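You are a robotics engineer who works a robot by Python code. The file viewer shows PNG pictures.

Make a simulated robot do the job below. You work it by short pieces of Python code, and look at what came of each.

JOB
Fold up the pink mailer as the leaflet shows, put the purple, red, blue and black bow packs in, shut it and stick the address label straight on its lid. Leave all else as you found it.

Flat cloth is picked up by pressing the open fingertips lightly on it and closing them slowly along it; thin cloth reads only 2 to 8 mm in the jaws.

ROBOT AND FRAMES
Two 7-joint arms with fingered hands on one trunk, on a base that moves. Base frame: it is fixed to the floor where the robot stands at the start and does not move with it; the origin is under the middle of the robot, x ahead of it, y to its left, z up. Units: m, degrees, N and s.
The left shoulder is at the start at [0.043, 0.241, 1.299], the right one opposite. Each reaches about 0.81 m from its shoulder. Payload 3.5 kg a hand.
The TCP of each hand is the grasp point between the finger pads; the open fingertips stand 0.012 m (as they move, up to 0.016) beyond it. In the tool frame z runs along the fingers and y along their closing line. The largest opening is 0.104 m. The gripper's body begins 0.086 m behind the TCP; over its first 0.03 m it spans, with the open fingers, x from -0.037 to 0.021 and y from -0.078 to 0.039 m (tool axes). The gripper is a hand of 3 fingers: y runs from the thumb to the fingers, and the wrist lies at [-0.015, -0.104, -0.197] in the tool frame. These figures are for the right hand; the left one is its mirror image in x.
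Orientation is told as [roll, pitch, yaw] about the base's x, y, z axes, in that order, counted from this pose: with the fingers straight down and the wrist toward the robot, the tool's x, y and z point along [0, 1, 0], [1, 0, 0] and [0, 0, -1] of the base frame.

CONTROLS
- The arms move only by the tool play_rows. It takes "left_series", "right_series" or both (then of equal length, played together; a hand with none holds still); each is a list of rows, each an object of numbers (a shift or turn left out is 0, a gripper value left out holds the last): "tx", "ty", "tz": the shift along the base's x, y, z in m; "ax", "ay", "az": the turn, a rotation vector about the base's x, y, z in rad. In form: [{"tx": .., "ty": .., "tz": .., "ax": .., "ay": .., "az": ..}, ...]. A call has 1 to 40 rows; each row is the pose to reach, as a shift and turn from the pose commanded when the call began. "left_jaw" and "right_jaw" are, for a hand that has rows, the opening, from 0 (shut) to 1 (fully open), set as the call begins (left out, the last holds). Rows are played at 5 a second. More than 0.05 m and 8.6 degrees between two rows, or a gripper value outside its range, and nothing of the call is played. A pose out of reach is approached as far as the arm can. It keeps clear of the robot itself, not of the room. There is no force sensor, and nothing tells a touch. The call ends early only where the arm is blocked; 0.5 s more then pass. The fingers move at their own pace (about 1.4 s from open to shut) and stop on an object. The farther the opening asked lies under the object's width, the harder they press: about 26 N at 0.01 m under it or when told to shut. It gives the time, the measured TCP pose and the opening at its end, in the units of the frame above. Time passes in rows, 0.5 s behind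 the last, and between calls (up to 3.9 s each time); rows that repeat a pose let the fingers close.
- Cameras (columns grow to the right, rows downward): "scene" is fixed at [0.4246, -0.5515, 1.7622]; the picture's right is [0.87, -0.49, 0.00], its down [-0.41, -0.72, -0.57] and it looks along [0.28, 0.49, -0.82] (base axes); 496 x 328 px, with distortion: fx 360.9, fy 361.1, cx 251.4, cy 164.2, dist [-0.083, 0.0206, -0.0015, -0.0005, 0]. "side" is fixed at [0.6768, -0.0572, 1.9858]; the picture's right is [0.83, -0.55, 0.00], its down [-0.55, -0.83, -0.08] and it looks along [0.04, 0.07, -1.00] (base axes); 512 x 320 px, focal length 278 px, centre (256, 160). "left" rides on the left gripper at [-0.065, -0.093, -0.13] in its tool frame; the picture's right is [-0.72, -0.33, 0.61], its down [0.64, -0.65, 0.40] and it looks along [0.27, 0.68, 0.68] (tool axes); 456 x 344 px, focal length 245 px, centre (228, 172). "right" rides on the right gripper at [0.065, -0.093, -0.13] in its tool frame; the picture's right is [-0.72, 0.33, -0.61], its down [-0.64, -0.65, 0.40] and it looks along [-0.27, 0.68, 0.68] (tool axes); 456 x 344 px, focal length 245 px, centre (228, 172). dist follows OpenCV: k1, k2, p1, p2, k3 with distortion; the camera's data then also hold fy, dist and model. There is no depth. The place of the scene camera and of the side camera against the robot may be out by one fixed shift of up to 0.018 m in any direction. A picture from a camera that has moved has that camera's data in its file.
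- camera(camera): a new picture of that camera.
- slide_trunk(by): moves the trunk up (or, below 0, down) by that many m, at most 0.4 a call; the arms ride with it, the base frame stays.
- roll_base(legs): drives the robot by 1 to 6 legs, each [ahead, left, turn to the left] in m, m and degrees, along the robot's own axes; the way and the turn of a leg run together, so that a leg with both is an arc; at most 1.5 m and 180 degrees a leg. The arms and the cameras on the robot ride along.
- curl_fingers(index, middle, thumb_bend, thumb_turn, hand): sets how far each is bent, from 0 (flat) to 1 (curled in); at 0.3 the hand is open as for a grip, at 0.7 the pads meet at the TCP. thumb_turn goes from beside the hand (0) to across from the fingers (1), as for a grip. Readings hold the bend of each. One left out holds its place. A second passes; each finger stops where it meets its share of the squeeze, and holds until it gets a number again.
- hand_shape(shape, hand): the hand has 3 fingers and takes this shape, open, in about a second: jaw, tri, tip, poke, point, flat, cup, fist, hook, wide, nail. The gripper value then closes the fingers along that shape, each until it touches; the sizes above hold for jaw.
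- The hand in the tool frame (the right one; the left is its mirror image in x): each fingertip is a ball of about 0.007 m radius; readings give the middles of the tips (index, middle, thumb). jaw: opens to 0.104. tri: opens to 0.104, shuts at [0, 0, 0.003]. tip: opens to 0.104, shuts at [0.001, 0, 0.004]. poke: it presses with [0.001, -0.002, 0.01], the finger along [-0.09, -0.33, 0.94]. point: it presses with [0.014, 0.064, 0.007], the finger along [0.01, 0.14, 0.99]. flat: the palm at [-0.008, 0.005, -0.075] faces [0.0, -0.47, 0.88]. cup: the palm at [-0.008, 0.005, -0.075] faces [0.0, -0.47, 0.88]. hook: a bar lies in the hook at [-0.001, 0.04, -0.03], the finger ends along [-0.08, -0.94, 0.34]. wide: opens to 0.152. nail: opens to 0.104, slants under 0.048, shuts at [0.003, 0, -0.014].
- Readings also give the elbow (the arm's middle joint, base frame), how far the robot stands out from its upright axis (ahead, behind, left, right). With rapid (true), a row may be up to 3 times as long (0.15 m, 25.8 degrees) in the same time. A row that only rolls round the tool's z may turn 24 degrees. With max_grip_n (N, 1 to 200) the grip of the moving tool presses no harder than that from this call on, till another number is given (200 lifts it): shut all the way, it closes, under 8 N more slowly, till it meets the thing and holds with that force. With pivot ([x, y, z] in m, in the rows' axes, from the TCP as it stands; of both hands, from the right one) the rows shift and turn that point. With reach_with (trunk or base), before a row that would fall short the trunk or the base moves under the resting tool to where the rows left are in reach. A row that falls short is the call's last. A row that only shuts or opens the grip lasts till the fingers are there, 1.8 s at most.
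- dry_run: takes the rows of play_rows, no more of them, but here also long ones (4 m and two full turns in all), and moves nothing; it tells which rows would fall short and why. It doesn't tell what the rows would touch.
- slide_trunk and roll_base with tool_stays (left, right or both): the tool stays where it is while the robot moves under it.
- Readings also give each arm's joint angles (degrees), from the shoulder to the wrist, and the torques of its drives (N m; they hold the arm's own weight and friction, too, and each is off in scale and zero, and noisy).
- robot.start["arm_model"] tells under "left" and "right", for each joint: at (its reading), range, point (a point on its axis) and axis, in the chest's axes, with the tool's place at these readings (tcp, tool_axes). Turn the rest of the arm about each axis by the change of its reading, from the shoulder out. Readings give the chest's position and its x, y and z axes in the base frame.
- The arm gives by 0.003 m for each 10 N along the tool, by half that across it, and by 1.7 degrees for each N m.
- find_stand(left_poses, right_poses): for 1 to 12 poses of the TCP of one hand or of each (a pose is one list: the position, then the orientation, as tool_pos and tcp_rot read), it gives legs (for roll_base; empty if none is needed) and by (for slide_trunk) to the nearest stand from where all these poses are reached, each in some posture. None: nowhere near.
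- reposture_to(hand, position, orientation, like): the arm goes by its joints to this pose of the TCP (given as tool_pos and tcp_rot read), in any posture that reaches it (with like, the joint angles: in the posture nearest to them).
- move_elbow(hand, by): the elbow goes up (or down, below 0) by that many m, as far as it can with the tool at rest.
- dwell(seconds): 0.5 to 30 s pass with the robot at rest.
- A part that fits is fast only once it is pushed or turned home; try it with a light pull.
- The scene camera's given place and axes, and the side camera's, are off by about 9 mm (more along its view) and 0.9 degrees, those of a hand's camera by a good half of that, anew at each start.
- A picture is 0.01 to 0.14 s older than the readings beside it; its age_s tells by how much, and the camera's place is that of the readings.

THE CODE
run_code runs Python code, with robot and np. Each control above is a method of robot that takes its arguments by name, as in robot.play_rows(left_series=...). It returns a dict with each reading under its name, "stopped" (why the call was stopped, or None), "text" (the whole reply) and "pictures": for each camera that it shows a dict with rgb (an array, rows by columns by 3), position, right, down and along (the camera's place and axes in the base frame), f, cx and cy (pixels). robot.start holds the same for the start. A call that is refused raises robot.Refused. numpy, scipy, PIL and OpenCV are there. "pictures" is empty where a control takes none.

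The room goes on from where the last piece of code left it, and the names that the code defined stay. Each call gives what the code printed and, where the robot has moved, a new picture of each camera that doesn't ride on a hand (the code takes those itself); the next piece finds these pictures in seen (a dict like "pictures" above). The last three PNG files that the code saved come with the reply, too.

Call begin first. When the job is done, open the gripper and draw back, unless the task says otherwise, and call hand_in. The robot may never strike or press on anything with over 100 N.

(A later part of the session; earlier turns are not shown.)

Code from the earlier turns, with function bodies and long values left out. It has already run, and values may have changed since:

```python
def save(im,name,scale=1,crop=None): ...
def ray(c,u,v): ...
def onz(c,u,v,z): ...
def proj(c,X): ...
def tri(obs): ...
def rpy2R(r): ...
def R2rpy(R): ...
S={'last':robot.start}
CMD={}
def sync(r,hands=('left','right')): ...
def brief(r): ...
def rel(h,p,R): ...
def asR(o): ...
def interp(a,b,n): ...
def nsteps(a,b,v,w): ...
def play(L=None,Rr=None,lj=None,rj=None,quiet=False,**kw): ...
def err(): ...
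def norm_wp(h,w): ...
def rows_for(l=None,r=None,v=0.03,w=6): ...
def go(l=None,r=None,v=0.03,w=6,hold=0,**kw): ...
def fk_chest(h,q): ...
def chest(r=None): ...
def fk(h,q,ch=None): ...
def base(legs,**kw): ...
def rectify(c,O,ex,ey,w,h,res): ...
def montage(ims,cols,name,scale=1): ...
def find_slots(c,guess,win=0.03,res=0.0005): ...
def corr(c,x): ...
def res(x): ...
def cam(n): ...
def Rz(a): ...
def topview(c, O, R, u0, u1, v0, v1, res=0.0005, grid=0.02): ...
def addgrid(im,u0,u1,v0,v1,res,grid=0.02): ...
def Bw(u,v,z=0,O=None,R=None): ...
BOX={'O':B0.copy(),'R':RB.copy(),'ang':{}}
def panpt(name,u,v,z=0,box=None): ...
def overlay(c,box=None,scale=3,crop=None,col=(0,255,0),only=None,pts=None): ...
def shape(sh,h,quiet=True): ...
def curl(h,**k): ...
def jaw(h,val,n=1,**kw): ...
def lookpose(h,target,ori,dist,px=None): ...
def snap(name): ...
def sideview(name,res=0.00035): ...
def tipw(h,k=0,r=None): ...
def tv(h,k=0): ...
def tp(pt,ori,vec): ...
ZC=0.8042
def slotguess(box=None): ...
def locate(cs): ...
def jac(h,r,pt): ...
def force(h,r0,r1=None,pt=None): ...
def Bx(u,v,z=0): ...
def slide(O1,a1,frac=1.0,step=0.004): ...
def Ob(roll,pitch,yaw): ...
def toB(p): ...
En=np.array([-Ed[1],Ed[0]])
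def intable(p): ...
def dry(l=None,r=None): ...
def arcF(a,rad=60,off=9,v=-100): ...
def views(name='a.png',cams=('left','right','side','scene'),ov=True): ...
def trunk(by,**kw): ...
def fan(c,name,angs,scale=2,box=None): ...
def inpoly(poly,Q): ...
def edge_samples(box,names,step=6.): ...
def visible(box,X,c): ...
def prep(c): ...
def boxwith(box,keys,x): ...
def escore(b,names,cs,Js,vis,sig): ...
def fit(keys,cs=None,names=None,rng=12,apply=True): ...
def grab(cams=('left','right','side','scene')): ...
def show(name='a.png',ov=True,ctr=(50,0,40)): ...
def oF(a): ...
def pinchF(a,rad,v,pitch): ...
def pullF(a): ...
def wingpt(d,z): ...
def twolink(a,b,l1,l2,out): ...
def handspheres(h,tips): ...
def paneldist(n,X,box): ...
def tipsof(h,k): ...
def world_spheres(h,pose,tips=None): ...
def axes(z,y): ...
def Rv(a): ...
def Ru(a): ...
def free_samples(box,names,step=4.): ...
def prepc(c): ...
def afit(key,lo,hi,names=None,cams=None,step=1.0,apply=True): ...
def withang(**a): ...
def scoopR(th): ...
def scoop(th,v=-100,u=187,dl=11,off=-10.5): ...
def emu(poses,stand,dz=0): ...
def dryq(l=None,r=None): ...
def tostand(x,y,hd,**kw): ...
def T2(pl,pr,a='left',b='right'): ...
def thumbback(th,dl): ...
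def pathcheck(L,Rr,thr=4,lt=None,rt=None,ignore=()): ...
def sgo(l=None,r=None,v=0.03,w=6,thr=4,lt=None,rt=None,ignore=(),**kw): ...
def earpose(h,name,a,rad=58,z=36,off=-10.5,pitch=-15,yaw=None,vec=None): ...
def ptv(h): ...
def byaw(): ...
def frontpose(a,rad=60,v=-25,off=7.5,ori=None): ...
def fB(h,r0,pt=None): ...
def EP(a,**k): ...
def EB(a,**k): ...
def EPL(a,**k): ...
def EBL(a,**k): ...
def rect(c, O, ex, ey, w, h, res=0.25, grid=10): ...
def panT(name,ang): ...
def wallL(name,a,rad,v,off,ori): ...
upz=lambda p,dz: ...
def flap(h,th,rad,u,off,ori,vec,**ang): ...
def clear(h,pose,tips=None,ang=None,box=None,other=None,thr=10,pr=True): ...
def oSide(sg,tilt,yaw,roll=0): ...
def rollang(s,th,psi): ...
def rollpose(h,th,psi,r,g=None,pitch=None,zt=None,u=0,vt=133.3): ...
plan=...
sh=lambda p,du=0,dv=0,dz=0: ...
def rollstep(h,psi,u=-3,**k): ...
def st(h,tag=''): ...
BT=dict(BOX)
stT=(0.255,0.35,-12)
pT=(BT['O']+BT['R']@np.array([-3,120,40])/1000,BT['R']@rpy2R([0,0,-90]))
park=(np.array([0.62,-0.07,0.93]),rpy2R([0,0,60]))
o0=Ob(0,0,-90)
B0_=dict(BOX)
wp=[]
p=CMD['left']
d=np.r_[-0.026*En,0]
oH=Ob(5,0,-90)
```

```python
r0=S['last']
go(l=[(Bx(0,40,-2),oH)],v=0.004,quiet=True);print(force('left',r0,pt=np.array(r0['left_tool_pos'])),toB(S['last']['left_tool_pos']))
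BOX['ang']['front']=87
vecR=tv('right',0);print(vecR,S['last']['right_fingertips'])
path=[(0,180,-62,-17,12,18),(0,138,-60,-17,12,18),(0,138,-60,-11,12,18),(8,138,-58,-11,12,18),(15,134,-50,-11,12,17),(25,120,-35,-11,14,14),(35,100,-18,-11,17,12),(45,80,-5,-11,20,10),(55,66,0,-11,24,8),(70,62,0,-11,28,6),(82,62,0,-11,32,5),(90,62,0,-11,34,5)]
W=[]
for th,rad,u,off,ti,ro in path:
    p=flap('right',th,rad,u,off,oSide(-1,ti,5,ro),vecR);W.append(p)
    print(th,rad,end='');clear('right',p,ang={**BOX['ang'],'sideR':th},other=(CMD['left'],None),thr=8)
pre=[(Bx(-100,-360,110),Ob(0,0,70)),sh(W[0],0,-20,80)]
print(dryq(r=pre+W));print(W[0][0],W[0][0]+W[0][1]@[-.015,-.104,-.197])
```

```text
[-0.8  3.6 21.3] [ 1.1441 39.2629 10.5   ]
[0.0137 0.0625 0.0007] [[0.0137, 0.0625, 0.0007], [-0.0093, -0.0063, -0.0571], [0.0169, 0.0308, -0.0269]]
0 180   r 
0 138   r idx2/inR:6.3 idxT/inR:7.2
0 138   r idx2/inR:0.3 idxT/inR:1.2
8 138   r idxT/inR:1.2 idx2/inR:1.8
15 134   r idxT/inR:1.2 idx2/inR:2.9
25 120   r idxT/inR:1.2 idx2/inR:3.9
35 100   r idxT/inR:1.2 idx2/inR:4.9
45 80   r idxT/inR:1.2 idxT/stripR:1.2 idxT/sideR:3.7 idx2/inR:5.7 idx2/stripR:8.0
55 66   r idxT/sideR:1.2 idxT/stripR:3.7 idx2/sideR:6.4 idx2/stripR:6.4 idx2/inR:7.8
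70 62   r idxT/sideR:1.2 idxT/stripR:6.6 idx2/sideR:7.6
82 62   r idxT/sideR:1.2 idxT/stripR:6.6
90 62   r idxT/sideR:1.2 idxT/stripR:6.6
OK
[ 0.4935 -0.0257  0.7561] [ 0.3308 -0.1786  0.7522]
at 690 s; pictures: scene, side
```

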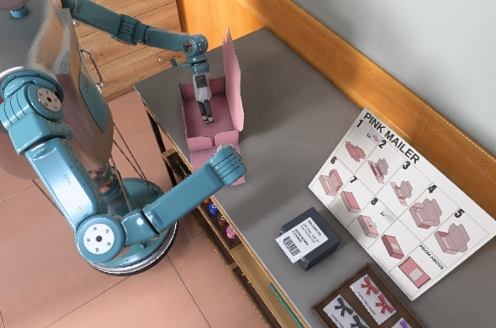

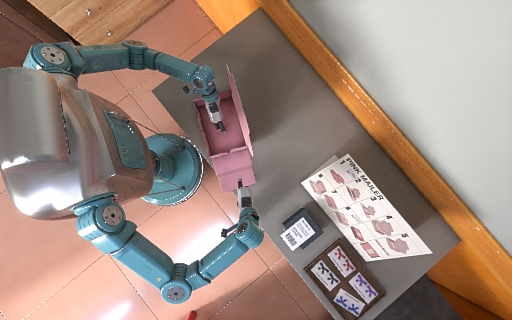

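```python
cr,cs_=S['c']['right'],S['c']['scene']
print(tri([(cr,(1090-912)/2,520/2),(cs_,231,233)]))
print(tri([(cr,(1098-912)/2,408/2),(cs_,213,209)]))
for z in (0.4,0.5,0.6,0.7): 
    p=onz(cr,(1000-912)/2,640/2,z);print(z,np.round(p,3),round(float(intable(p))))
save(cs_,'a.png',4,(150,120,290,270))
```

```text
(array([ 0.6348, -0.0104,  0.4104]), [0.0002, 0.0002])
(array([0.619 , 0.1172, 0.4174]), [0.0013, 0.0013])
0.4 [ 0.578 -0.12   0.4  ] -14
0.5 [ 0.569 -0.119  0.5  ] -23
0.6 [ 0.56  -0.118  0.6  ] -32
0.7 [ 0.551 -0.117  0.7  ] -41
at 690 s; pictures: a.png
```

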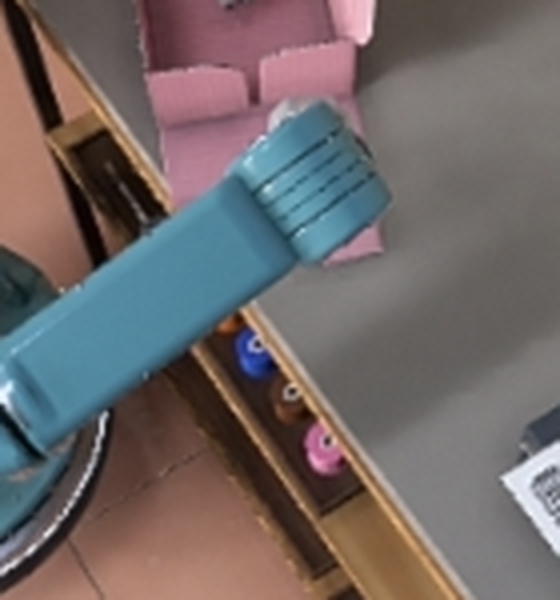

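```python
sgo(r=pre+[W[0]],v=0.025,thr=5)
r_ref=S['last'];brief(r_ref);print(np.round(toB(tipw('right')),1))
for i in range(1,8):
    go(r=[W[i]],v=0.008,w=4,quiet=True,hold=1)
    f=fB('right',r_ref);print(path[i][:2],f,np.round(toB(tipw('right')),1),S['last']['right_bend'],S['last']['stopped'])
    if np.linalg.norm(f)>9 or S['last']['stopped']: break
BOX['ang']['sideR']=path[i][0]
grab();afit('sideR',0,70,names=['sideR','inR']);fit(['u','yaw','v'],names=['base','sideR','inR','front','feR','beR'],rng=4,apply=False);show()
```

```text
t=696.3 stopped=None
 left: [0.7069 0.2708 0.8147] [5.2, -0.8, -107.3] gap 0.0818 q [44.7, 17.3, -50.2, 86.4, 65.0, -71.2, -53.3]
 right: [ 0.4919 -0.0258  0.7567] [77.4, -17.5, -18.0] gap 0.0001 q [-9.0, 26.0, 13.4, 55.8, 136.1, -80.9, -60.9]
[ -63.6 -304.7  -16.1]
(0, 138) [-2.  -2.7  0.7] [ -60.6 -263.7  -16.9] [0.29, 1.0, 0.98, 0.88] None
(0, 138) [-1.8 -2.3  0.3] [ -61.2 -263.7  -10.8] [0.29, 1.0, 0.98, 0.88] None
(8, 138) [-1.7 -2.2 -0.1] [ -58.7 -264.2    9.7] [0.29, 1.0, 0.98, 0.88] None
(15, 134) [-2.5 -2.5 -0.4] [ -51.4 -257.6   24.3] [0.29, 1.0, 0.98, 0.88] None
(25, 120) [-3.9 -4.2 -0.5] [ -35.  -239.6   42.2] [0.29, 1.0, 0.98, 0.88] None
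(35, 100) [-6.7 -5.5 -0.1] [ -19.7 -215.    48.9] [0.29, 1.0, 0.98, 0.88] None
(45, 80) [-7.6 -8.1  0.8] [  -4.9 -189.9   49.9] [0.29, 1.0, 0.98, 0.88] None
sideR 46.0 {'left': (47.0, 31.9), 'right': (46.0, 63.2), 'side': (45.0, 12.1), 'scene': (46.0, 13.8)}
fit [0.6965 0.2355 0.8042] -17.1 {'front': 87.0, 'back': 86.5, 'feR': 93.0, 'beR': 92.0, 'feL': 90.0, 'beL': 90.0, 'sideL': 90.0, 'stripL': 90.0, 'inL': 90.0, 'sideR': 46.0}
at 706 s; pictures: scene, side, a.png
```

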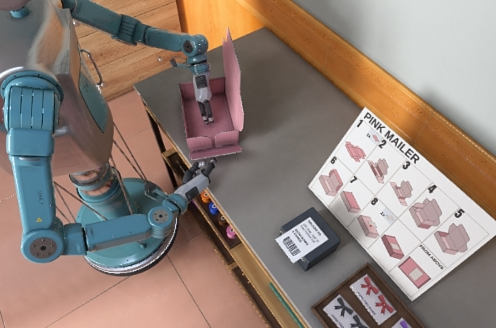

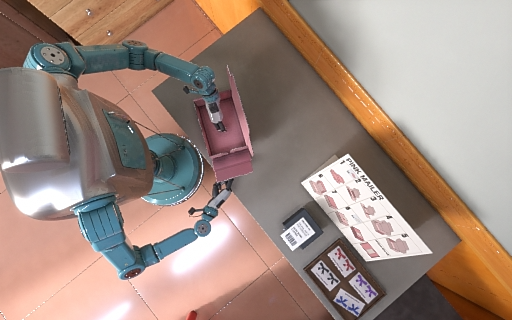

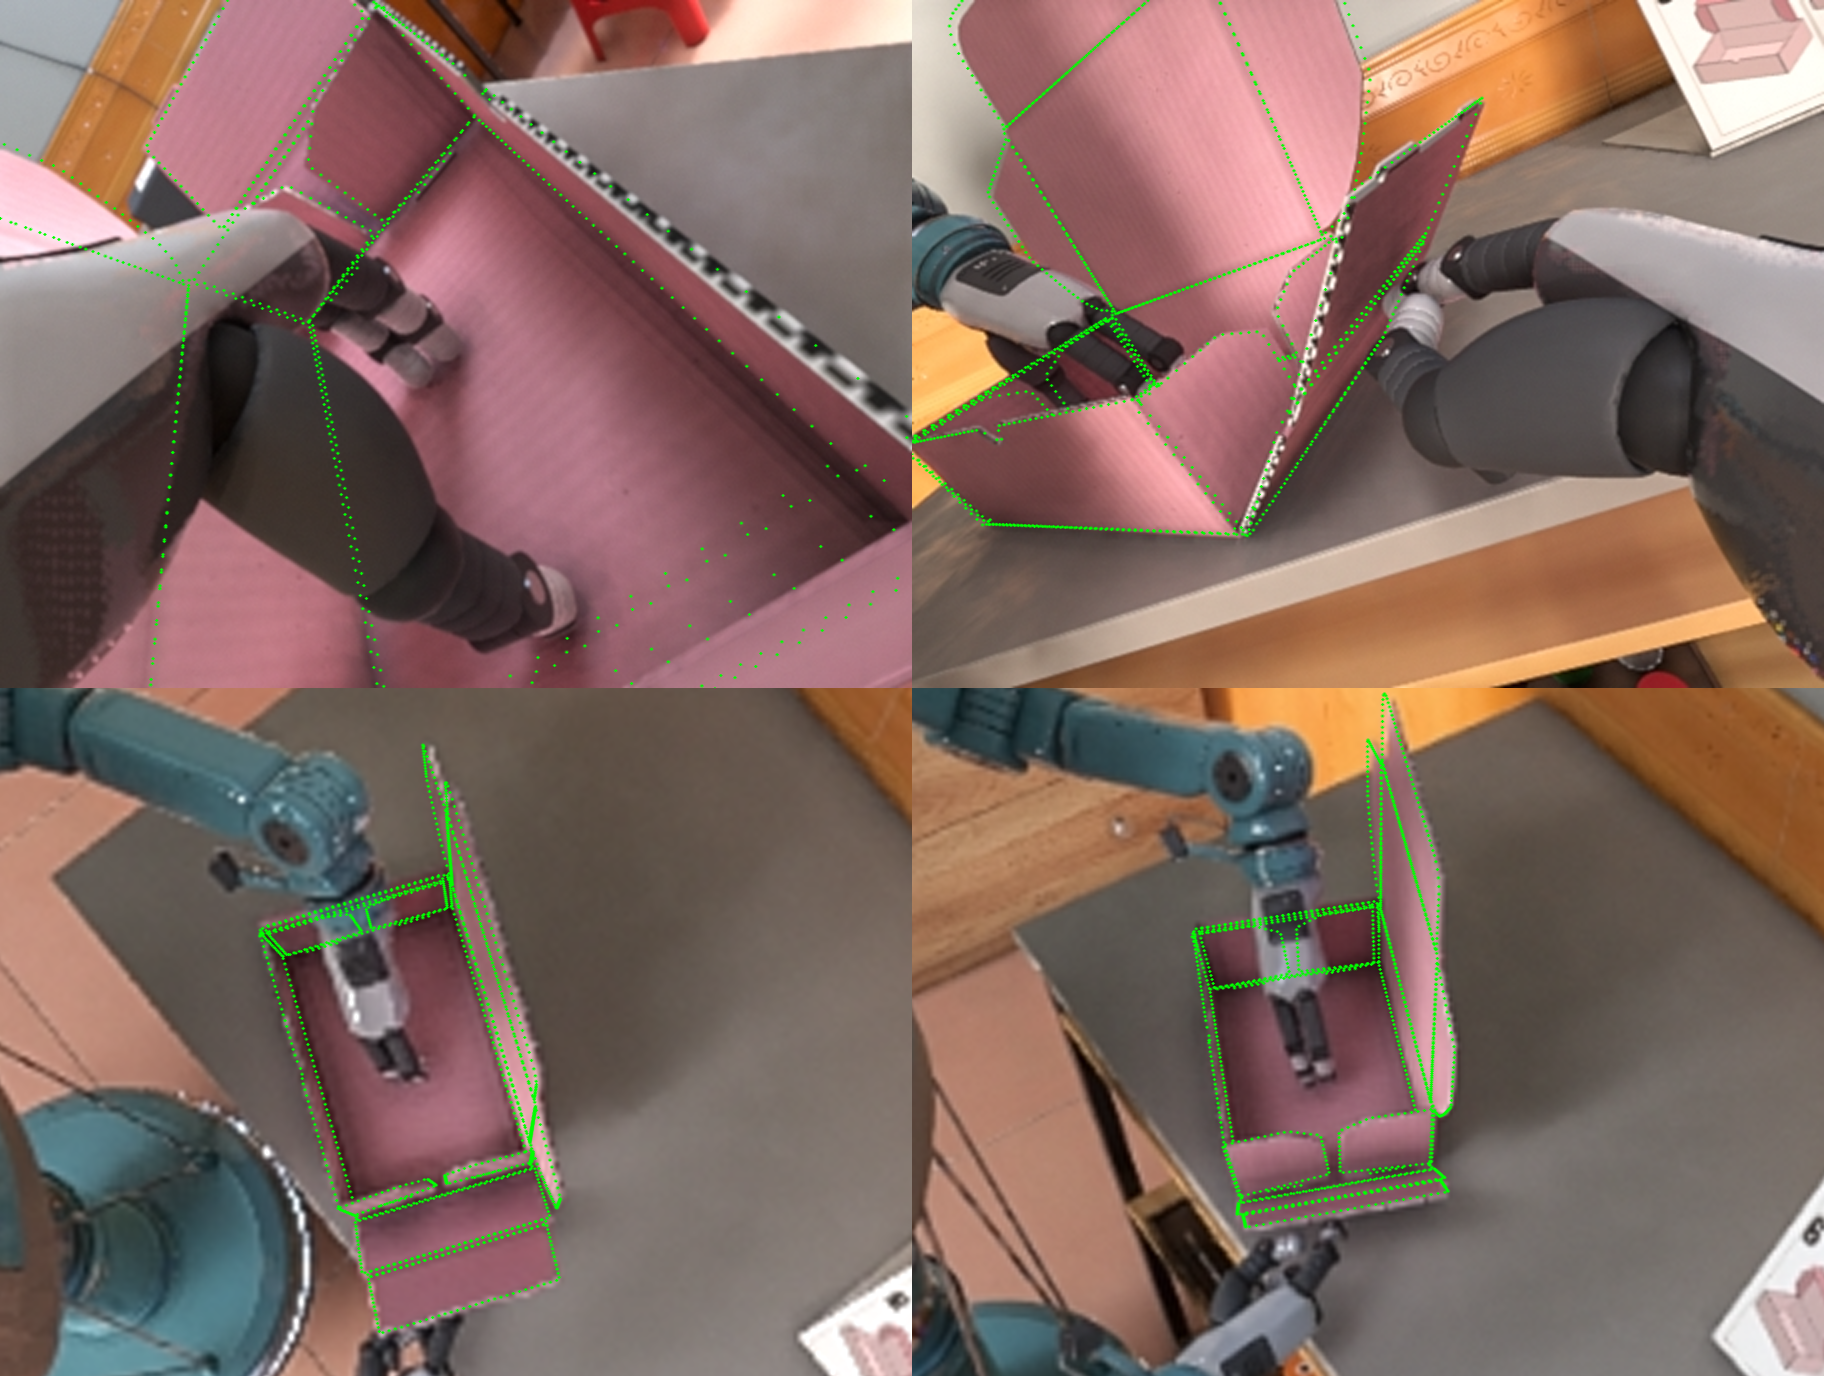

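```python
BOX['O']=np.array([0.6957,0.2355,ZC]);BOX['R']=Rz(np.radians(-17.0))
W=[flap('right',th,rad,u,off+1,oSide(-1,ti,5,ro),vecR) for th,rad,u,off,ti,ro in path]
for i in range(8,12):
    r_ref=S['last']
    go(r=[W[i]],v=0.006,w=3,quiet=True,hold=1)
    f=fB('right',r_ref);print(path[i][:2],f,np.round(toB(tipw('right')),1),S['last']['right_bend'],S['last']['stopped'])
    if np.linalg.norm(f)>9 or S['last']['stopped']: break
BOX['ang']['sideR']=path[i][0]
grab();afit('sideR',70,100,names=['sideR','inR']);show('a.png')
Wb=[flap('right',th,62,0,-11,oSide(-1,34,5,5),vecR) for th in (80,70,60,50)]
go(r=Wb,v=0.005,w=4,quiet=True)
go(r=[sh(Wb[-1],0,-30,0)],v=0.008,quiet=True)
grab();afit('sideR',35,90,names=['sideR','inR']);fit(['u','yaw','v'],names=['base','sideR','inR','front','feR','beR'],rng=4,apply=False);brief(S['last'])
```

```text
(55, 66) [-2.9 -3.2  3.8] [  -0.2 -172.7   52. ] [0.29, 1.0, 0.98, 0.88] None
(70, 62) [-1.8  2.1 -3.2] [  -1.9 -156.6   54.5] [0.29, 1.0, 0.98, 0.88] None
(82, 62) [1.2 1.  0.1] [   0.9 -144.1   60.8] [0.29, 1.0, 0.98, 0.88] None
(90, 62) [ 2.  1. -2.] [  -1.  -134.9   61. ] [0.29, 1.0, 0.98, 0.88] None
sideR 88.0 {'left': (90.0, 21.5), 'right': (88.0, 54.0), 'side': (82.0, 6.2), 'scene': (86.0, 7.2)}
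sideR 53.0 {'left': (56.0, 26.5), 'right': (53.0, 76.3), 'side': (52.0, 12.1), 'scene': (53.0, 5.2)}
fit [0.6961 0.2351 0.8042] -17.2 {'front': 87.0, 'back': 86.5, 'feR': 93.0, 'beR': 92.0, 'feL': 90.0, 'beL': 90.0, 'sideL': 90.0, 'stripL': 90.0, 'inL': 90.0, 'sideR': 53.0}
t=715.1 stopped=None
 left: [0.7067 0.2699 0.8138] [5.5, -0.6, -107.0] gap 0.0792 q [44.8, 17.4, -50.2, 86.7, 64.7, -71.3, -52.8]
 right: [0.5744 0.0556 0.8298] [55.7, -3.5, -19.5] gap 0.0962 q [-1.2, 71.8, -43.3, 114.7, 79.2, 10.8, 33.5]
at 715 s; pictures: scene, side, a.png
```

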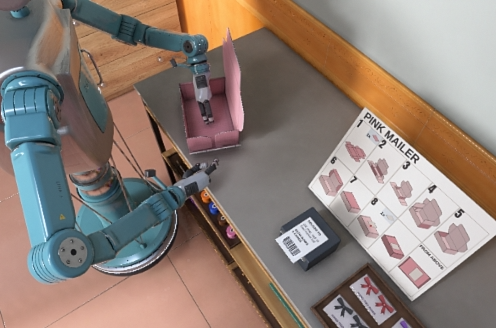

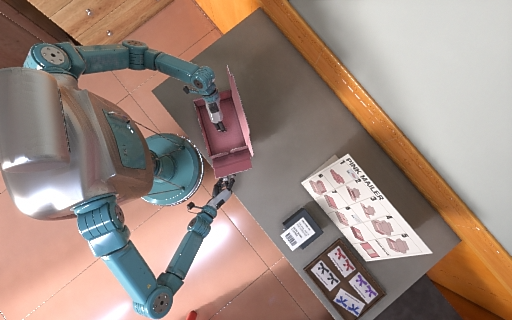

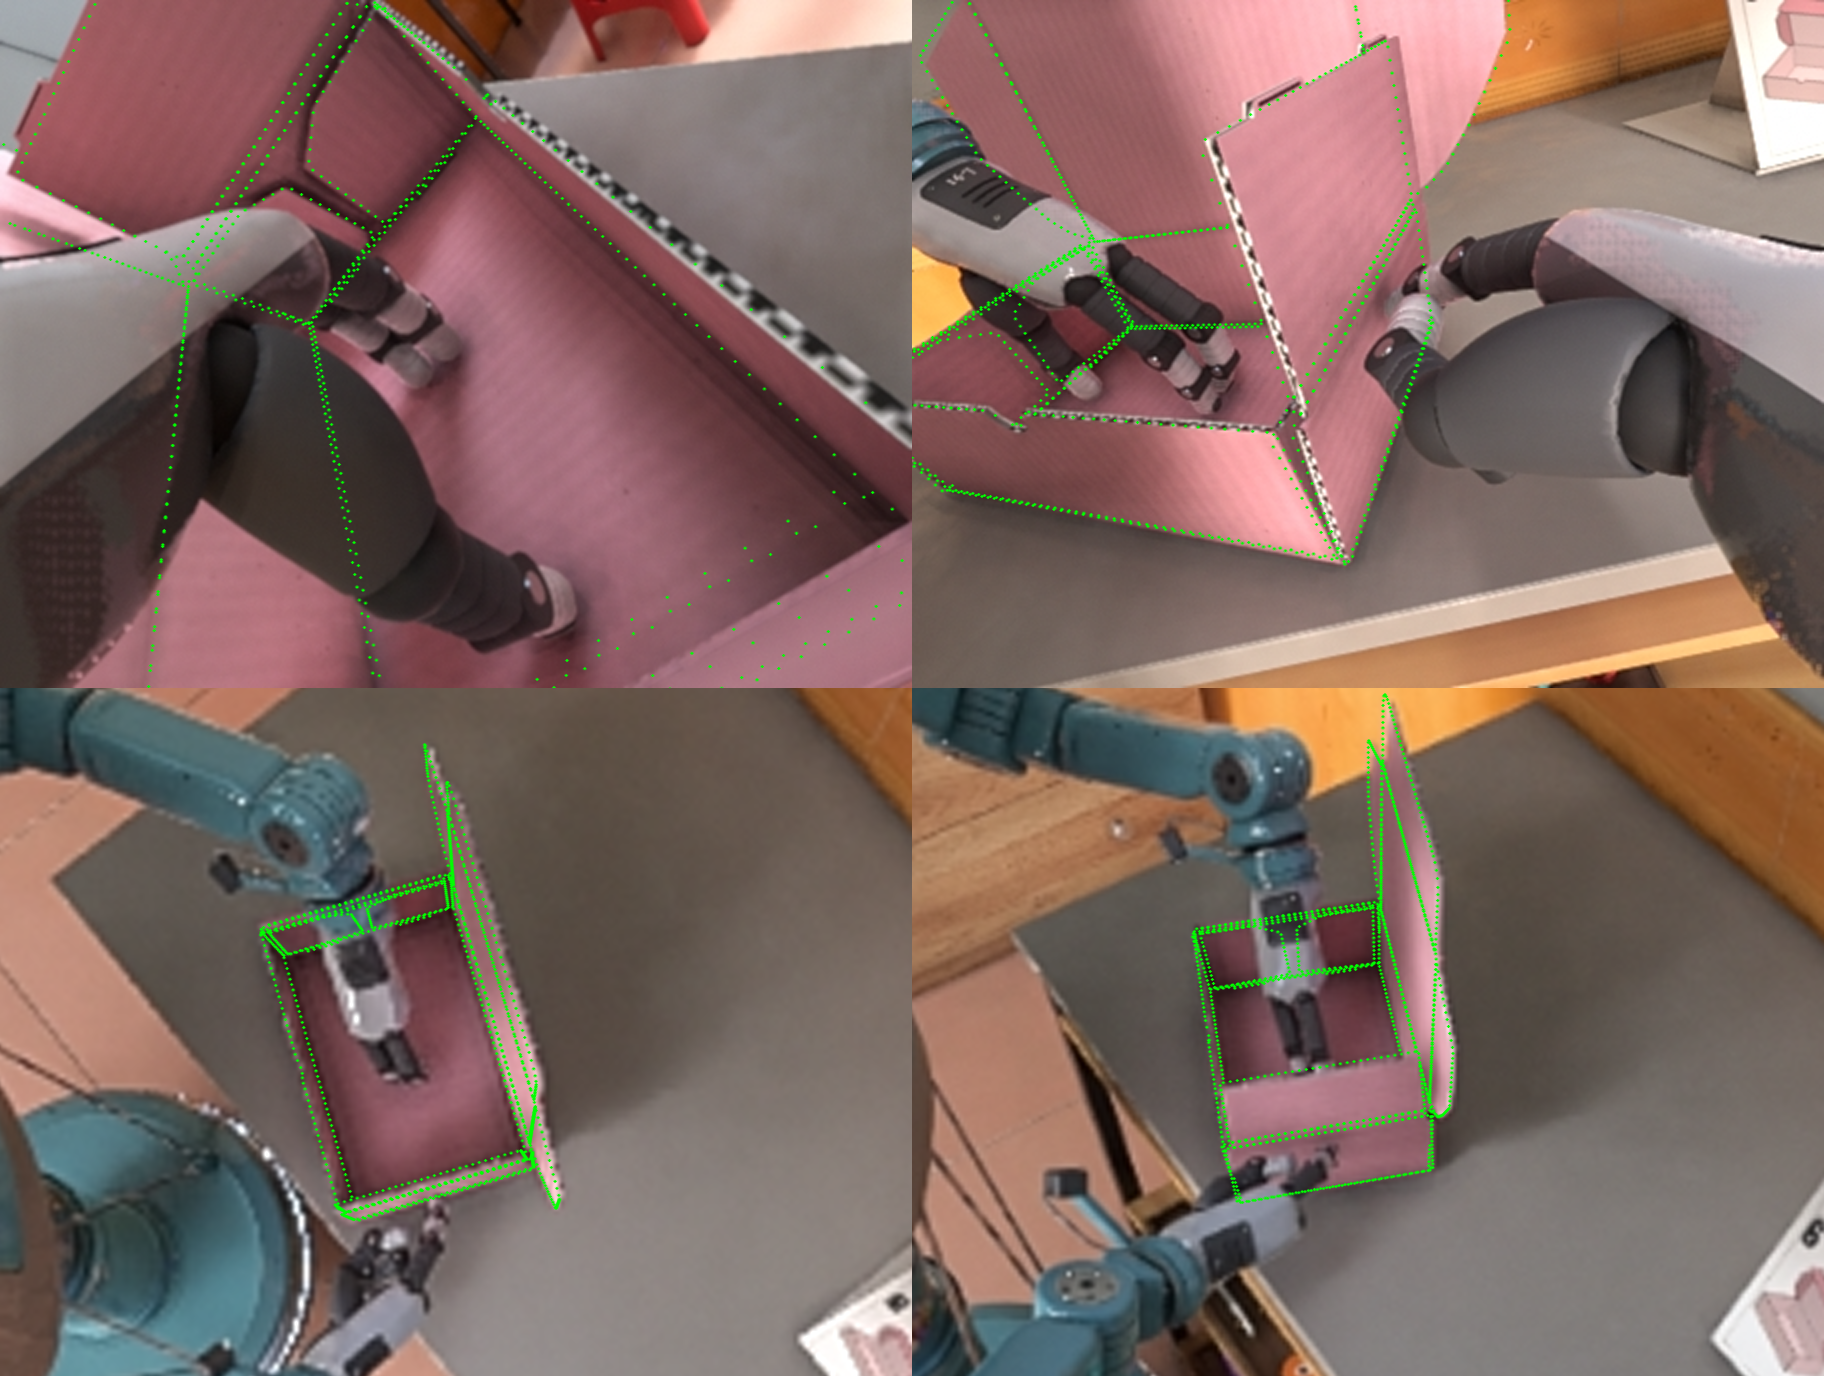

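```python
RP=[rollpose('right',th,psi,r_,g,pit,zt,u=-3)[:2] for th,psi,r_,g,pit,zt in plan]
print(dryq(r=[sh(CMD['right'],0,-70,10),sh(RP[0][0],0,-70,20)]+[p for p,g in RP]))
for (th,psi,*_),(p,g) in zip(plan,RP):
    o=clear('right',p,tips=g,ang=rollang('R',th,psi),other=(CMD['left'],None),thr=15,pr=False);print(th,psi,[x for x in o if x[2] not in('inR','sideR','stripR','feR','beR')])
sgo(r=[sh(CMD['right'],0,-70,10),sh(RP[0][0],0,-70,20)],v=0.025,thr=5)
shape('jaw','right');jaw('right',0.53,n=8)
sgo(r=[RP[0][0]],v=0.015,thr=3)
brief(S['last']);r_ref=S['last']
for i in range(1,9):
    go(r=[RP[i][0]],v=0.007,w=3,quiet=True)
    f=fB('right',r_ref);print(plan[i][:2],f,np.round(toB(tipw('right')),1),np.round(toB(tipw('right',2)),1),S['last']['right_bend'],S['last']['stopped'])
    if np.linalg.norm(f)>14 or S['last']['stopped']: break
BOX['ang'].update(rollang('R',*plan[i][:2]))
grab();show()
```

```text
OK
42 0 []
55 0 []
72 0 []
90 0 []
90 25 []
90 50 []
90 70 []
90 90 []
90 110 []
90 130 []
90 150 []
90 165 []
90 180 []
right jaw [0.3, 0.36, 0.33, 0.97] [[0.007, 0.0591, 0.0025], [-0.011, 0.0518, 0.0046], [0.0026, -0.0538, 0.0033]] 0.0952 None
right jaw 0.53 [0.49, 0.49, 0.5, 1.0] [[0.006, 0.0345, 0.0036], [-0.0113, 0.035, 0.0039], [0.0003, -0.0352, 0.0029]] 0.0544 None
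t=724.5 stopped=None
 left: [0.7068 0.27   0.8138] [5.5, -0.6, -107.0] gap 0.0792 q [44.8, 17.4, -50.2, 86.7, 64.7, -71.3, -52.8]
 right: [ 0.615  -0.0122  0.8697] [0.1, -42.1, 72.8] gap 0.0544 q [40.8, 60.2, -57.3, 69.9, -23.4, 75.2, 66.3]
(55, 0) [-0.6 -2.2  0.7] [  -9.2 -210.9  108.6] [  -3.8 -263.1   62.3] [0.49, 0.49, 0.5, 1.0] None
(72, 0) [-1.6 -3.6  1.2] [  -9.6 -174.7  128.5] [  -3.9 -232.9   90.3] [0.49, 0.49, 0.5, 1.0] None
(90, 0) [-3.5 -8.4  3.2] [  -9.7 -133.3  137.4] [  -3.7 -195.5  105.9] [0.49, 0.49, 0.49, 1.0] None
(90, 25) [ -3.9 -10.7   4.2] [ -11.5 -106.6  135. ] [  -5.7 -170.4  107. ] [0.49, 0.5, 0.49, 1.0] None
(90, 50) [ -3.3 -12.3   5.1] [-10.3 -87.6 120.5] [  -4.9 -150.9   95.7] [0.5, 0.49, 0.49, 1.0] None
(90, 70) [ -4.  -12.6   5.7] [-10.6 -72.8 105.5] [  -5.1 -138.8   82.8] [0.48, 0.49, 0.49, 1.0] None
at 733 s; pictures: scene, side, a.png
```

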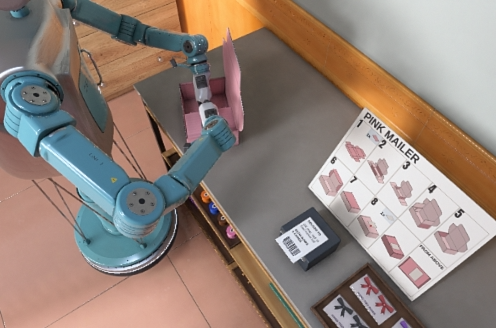

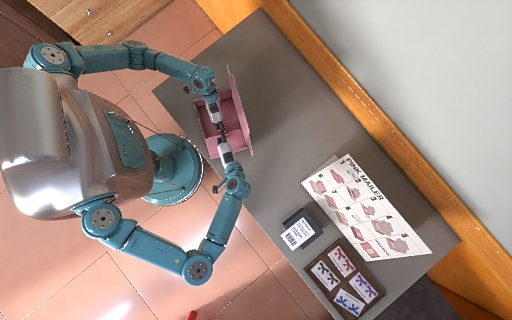

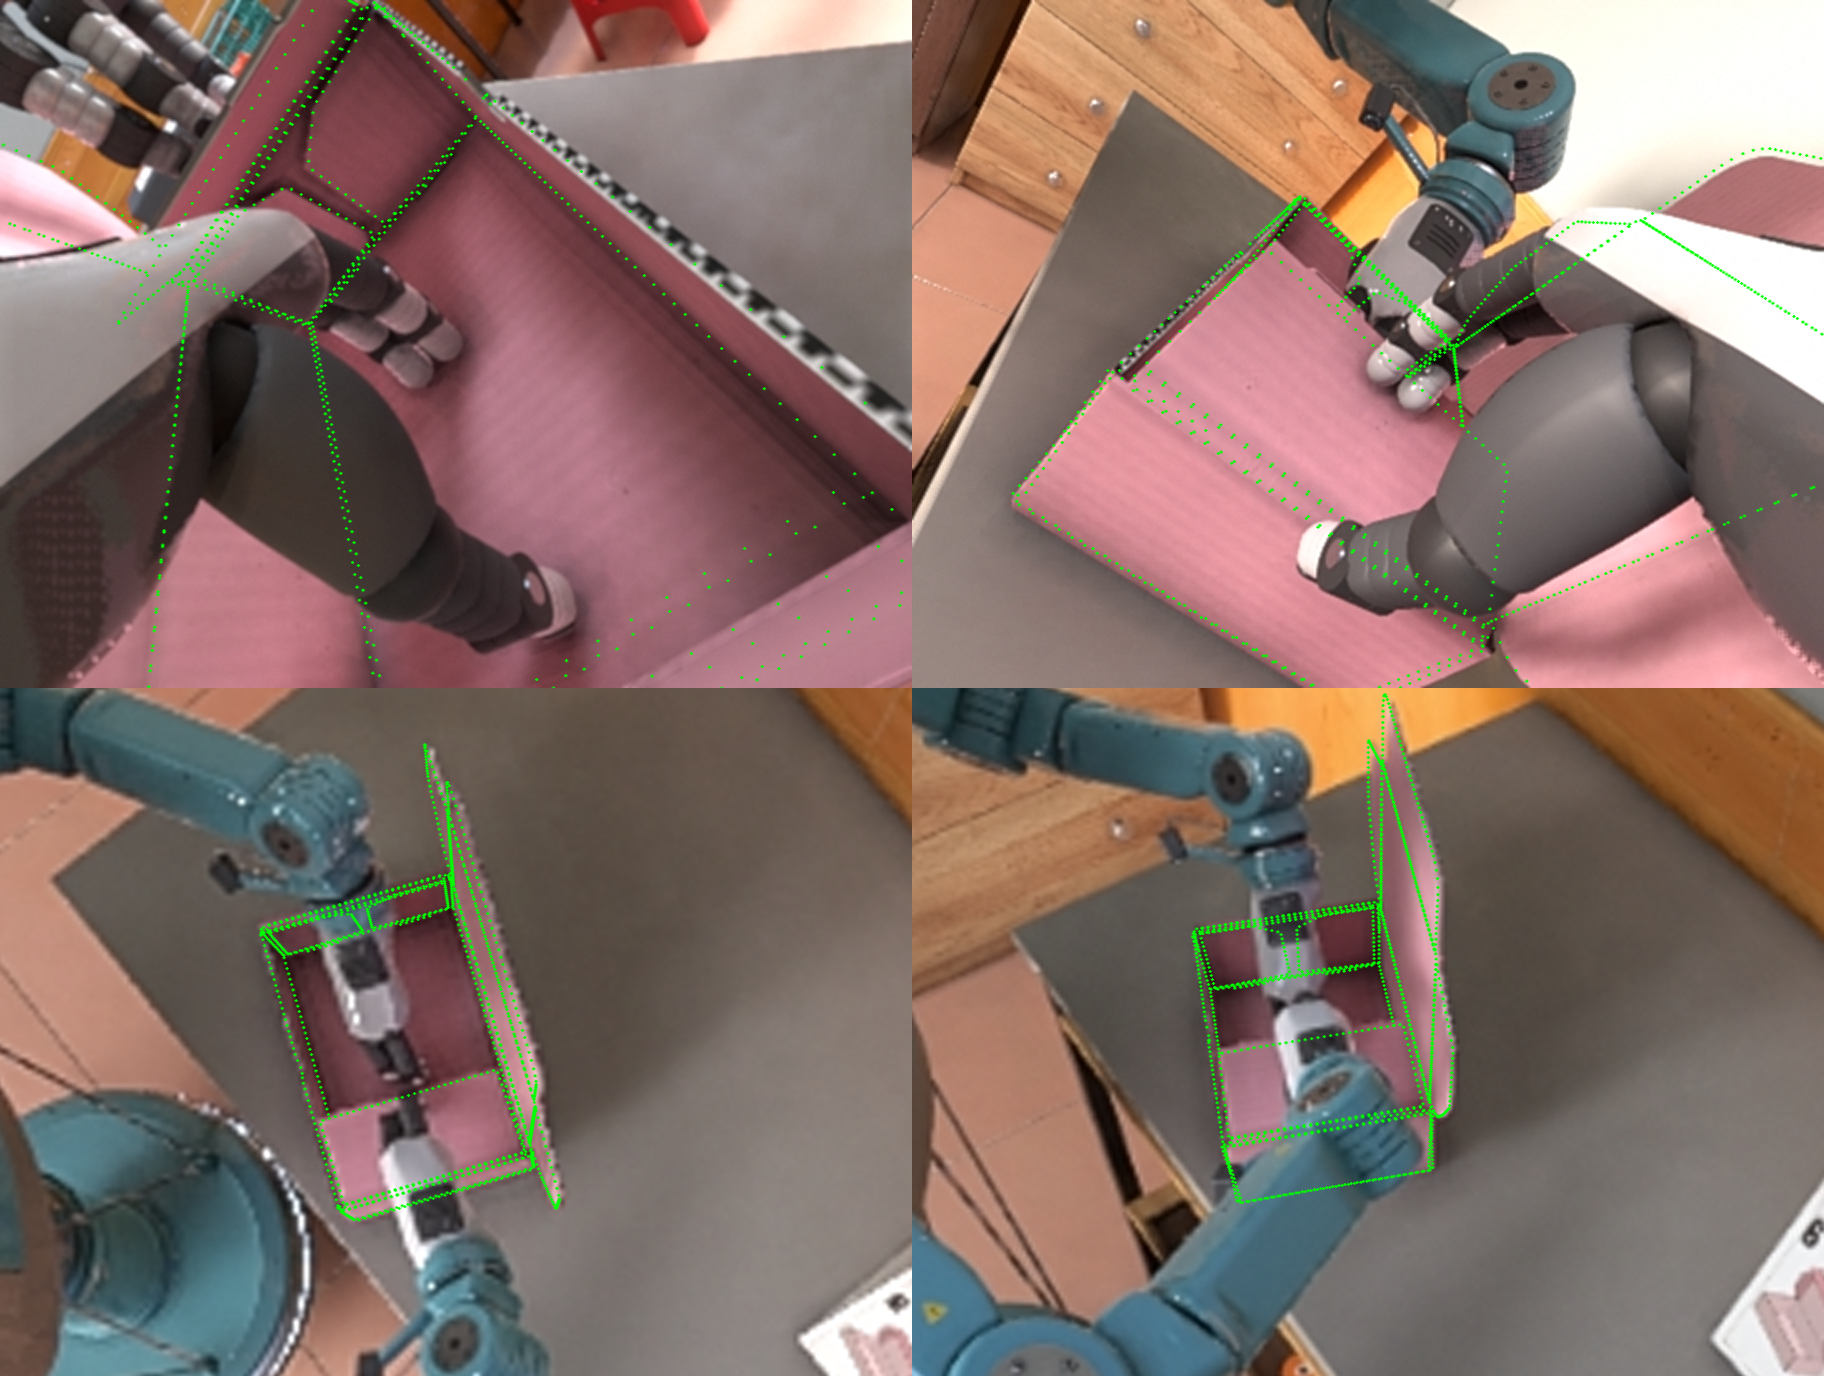

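```python
r_ref=S['last']
for i in (7,8):
    go(r=[RP[i][0]],v=0.006,w=3,quiet=True);st('right',plan[i][:2])
def rollstep(h,psi,u=-3,**k):
    r_=np.interp(psi,[110,130,150,160,165],[52,51,56,60,62]);zt=np.interp(psi,[110,130,150,160,165],[56,46,30,19,14])
    p,g,pit=rollpose(h,90,psi,r_,None,None,zt,u=u,**k)
    go(**{h[0]:[p],h[0]+'j':g},v=0.006,w=3,quiet=True,hold=1)
    st(h,(psi,round(g,2),round(pit)));return fB(h,r_ref)
for psi in (122,132,141,150,157,163):
    f=rollstep('right',psi,vt=134.5)
    if np.linalg.norm(f)>16 or S['last']['stopped']: break
BOX['ang'].update(rollang('R',90,psi))
grab();show()
```

```text
(90, 90) [-0.1  0.9  2. ] [  -4.7 -102.    78.1] [-10.3 -68.1  85.7] [  -4.7 -134.2   63.6] [0.49, 0.49, 0.49, 1.0] 0.0557 None
(90, 110) [0.5 1.5 1.3] [  -3.6 -101.    66.2] [ -9.2 -66.2  67.3] [  -3.8 -135.3   58.1] [0.49, 0.5, 0.49, 1.0] 0.0543 None
(122, 0.48, -4) [-0.2 -0.6  2.1] [  -3.4 -104.1   57.9] [ -9.6 -71.2  56.9] [  -2.9 -138.1   51.9] [0.5, 0.51, 0.51, 1.0] 0.0512 None
(132, 0.45, -2) [-0.   1.5  2.1] [  -4.  -103.8   51.5] [ -9.9 -74.2  48.1] [  -3.4 -134.1   47.7] [0.52, 0.52, 0.52, 1.0] 0.0459 None
(141, 0.41, 0) [0.1 2.3 1.9] [  -3.9 -105.7   43.5] [-10.5 -77.6  39.8] [  -3.8 -134.    40.8] [0.54, 0.53, 0.54, 1.0] 0.0427 None
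(150, 0.37, 1) [-0.7  1.8  1.3] [  -3.5 -106.9   34.9] [ -9.9 -79.7  29.9] [  -3.5 -135.3   32.9] [0.55, 0.55, 0.56, 1.0] 0.0378 None
(157, 0.33, 0) [0.1 1.9 1. ] [  -4.8 -110.9   27.3] [-11.4 -88.4  23. ] [  -5.4 -130.    25.9] [0.59, 0.58, 0.59, 1.0] 0.032 None
(163, 0.28, -1) [-0.3  2.7  3.8] [  -4.3 -111.    22.5] [-10.9 -88.4  18.7] [  -4.9 -130.    20.6] [0.59, 0.59, 0.6, 1.0] 0.0283 None
at 741 s; pictures: scene, side, a.png
```

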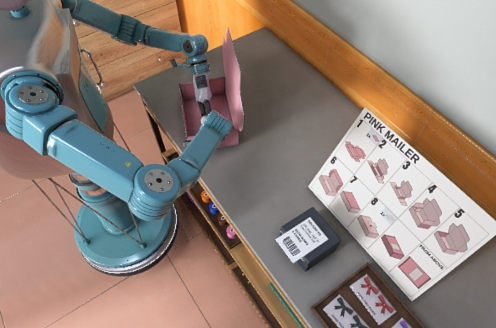

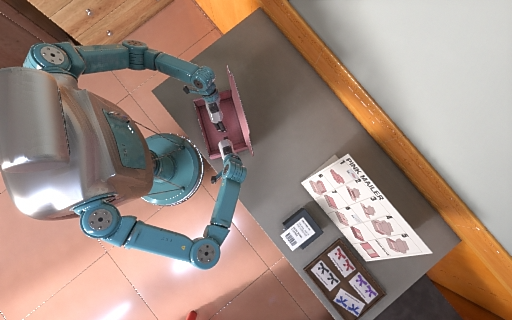

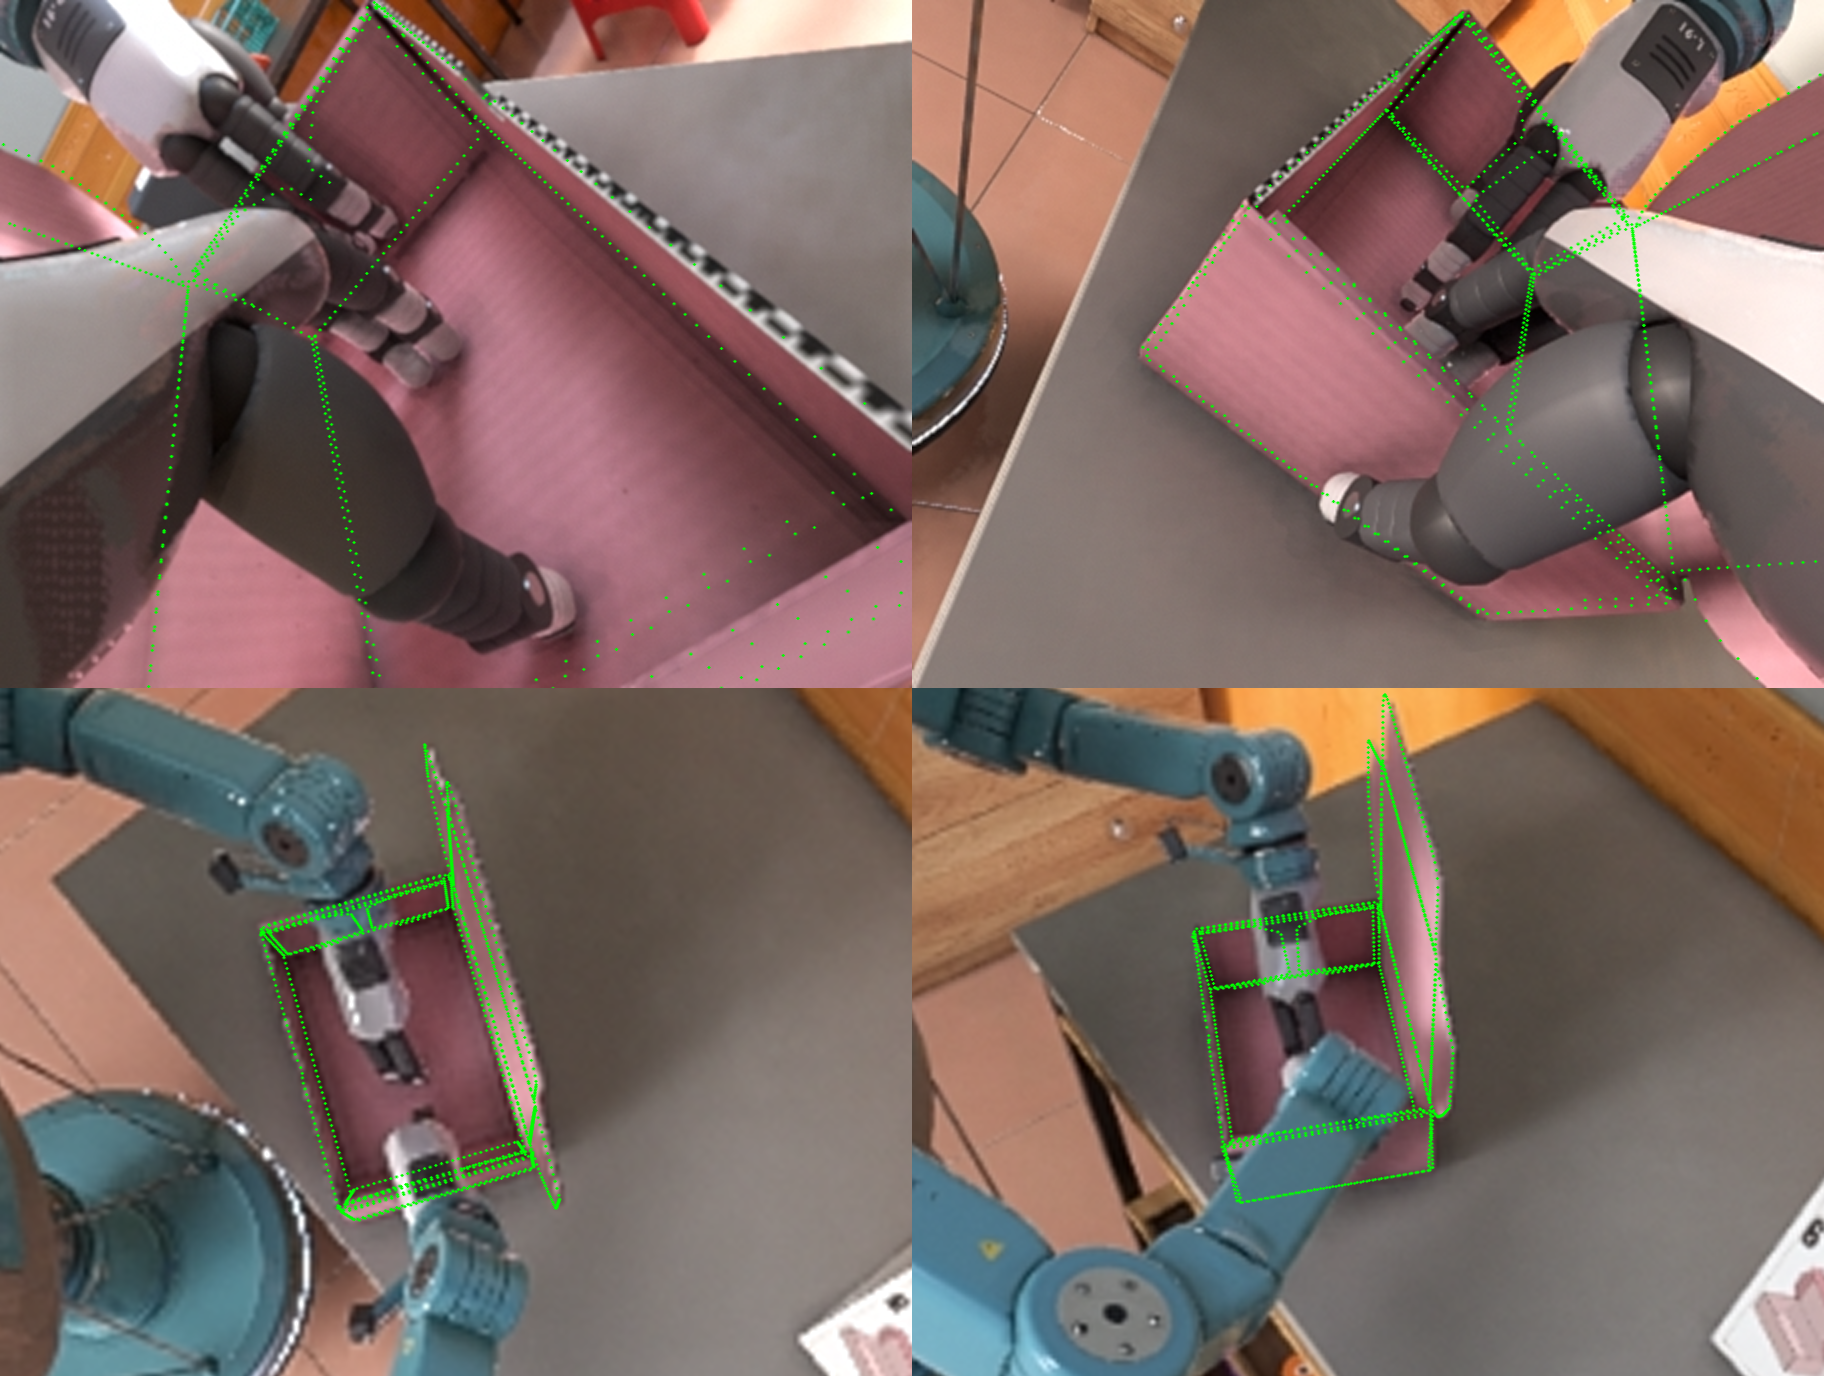

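```python
o0R=Ob(0,0,90)
go(r=[(Bx(-3,-111,15),o0R)],v=0.003,quiet=True,hold=1);st('right','down')
go(r=[(Bx(-3,-115,17),o0R)],rj=0.0,v=0.002,quiet=True,hold=4);st('right','shut')
g_=S['last']['right_finger_gap']*1000
go(r=[(Bx(-3,-(125.5-g_/2+1),19),o0R)],v=0.002,quiet=True,hold=4);st('right','follow')
go(r=[(Bx(-3,-121,18),o0R)],v=0.002,quiet=True,hold=4);st('right','follow')
grab();show(ov=False)
```

```text
down [0.2 3.5 2.1] [  -4.  -111.8   17.7] [ -9.8 -89.1  14.4] [  -4.  -133.7   15.2] [0.58, 0.58, 0.58, 1.0] 0.0311 None
shut [-0.4 -4.  -2.1] [  -3.  -118.4   16.6] [ -10.  -100.7   14.8] [  -2.5 -128.2   15.1] [0.64, 0.63, 0.64, 1.0] 0.0224 None
follow [ -1.2 -10.5  -2.4] [  -4.5 -121.7   16.3] [ -10.9 -109.3   14.1] [  -4.1 -129.1   15.4] [0.69, 0.67, 0.68, 1.0] 0.0133 None
follow [-3.6 -1.2 -4.5] [  -4.4 -123.    16.7] [ -10.2 -109.9   14.3] [  -4.1 -128.    15.5] [0.67, 0.67, 0.68, 1.0] 0.0124 None
at 747 s; pictures: scene, side, a.png
```

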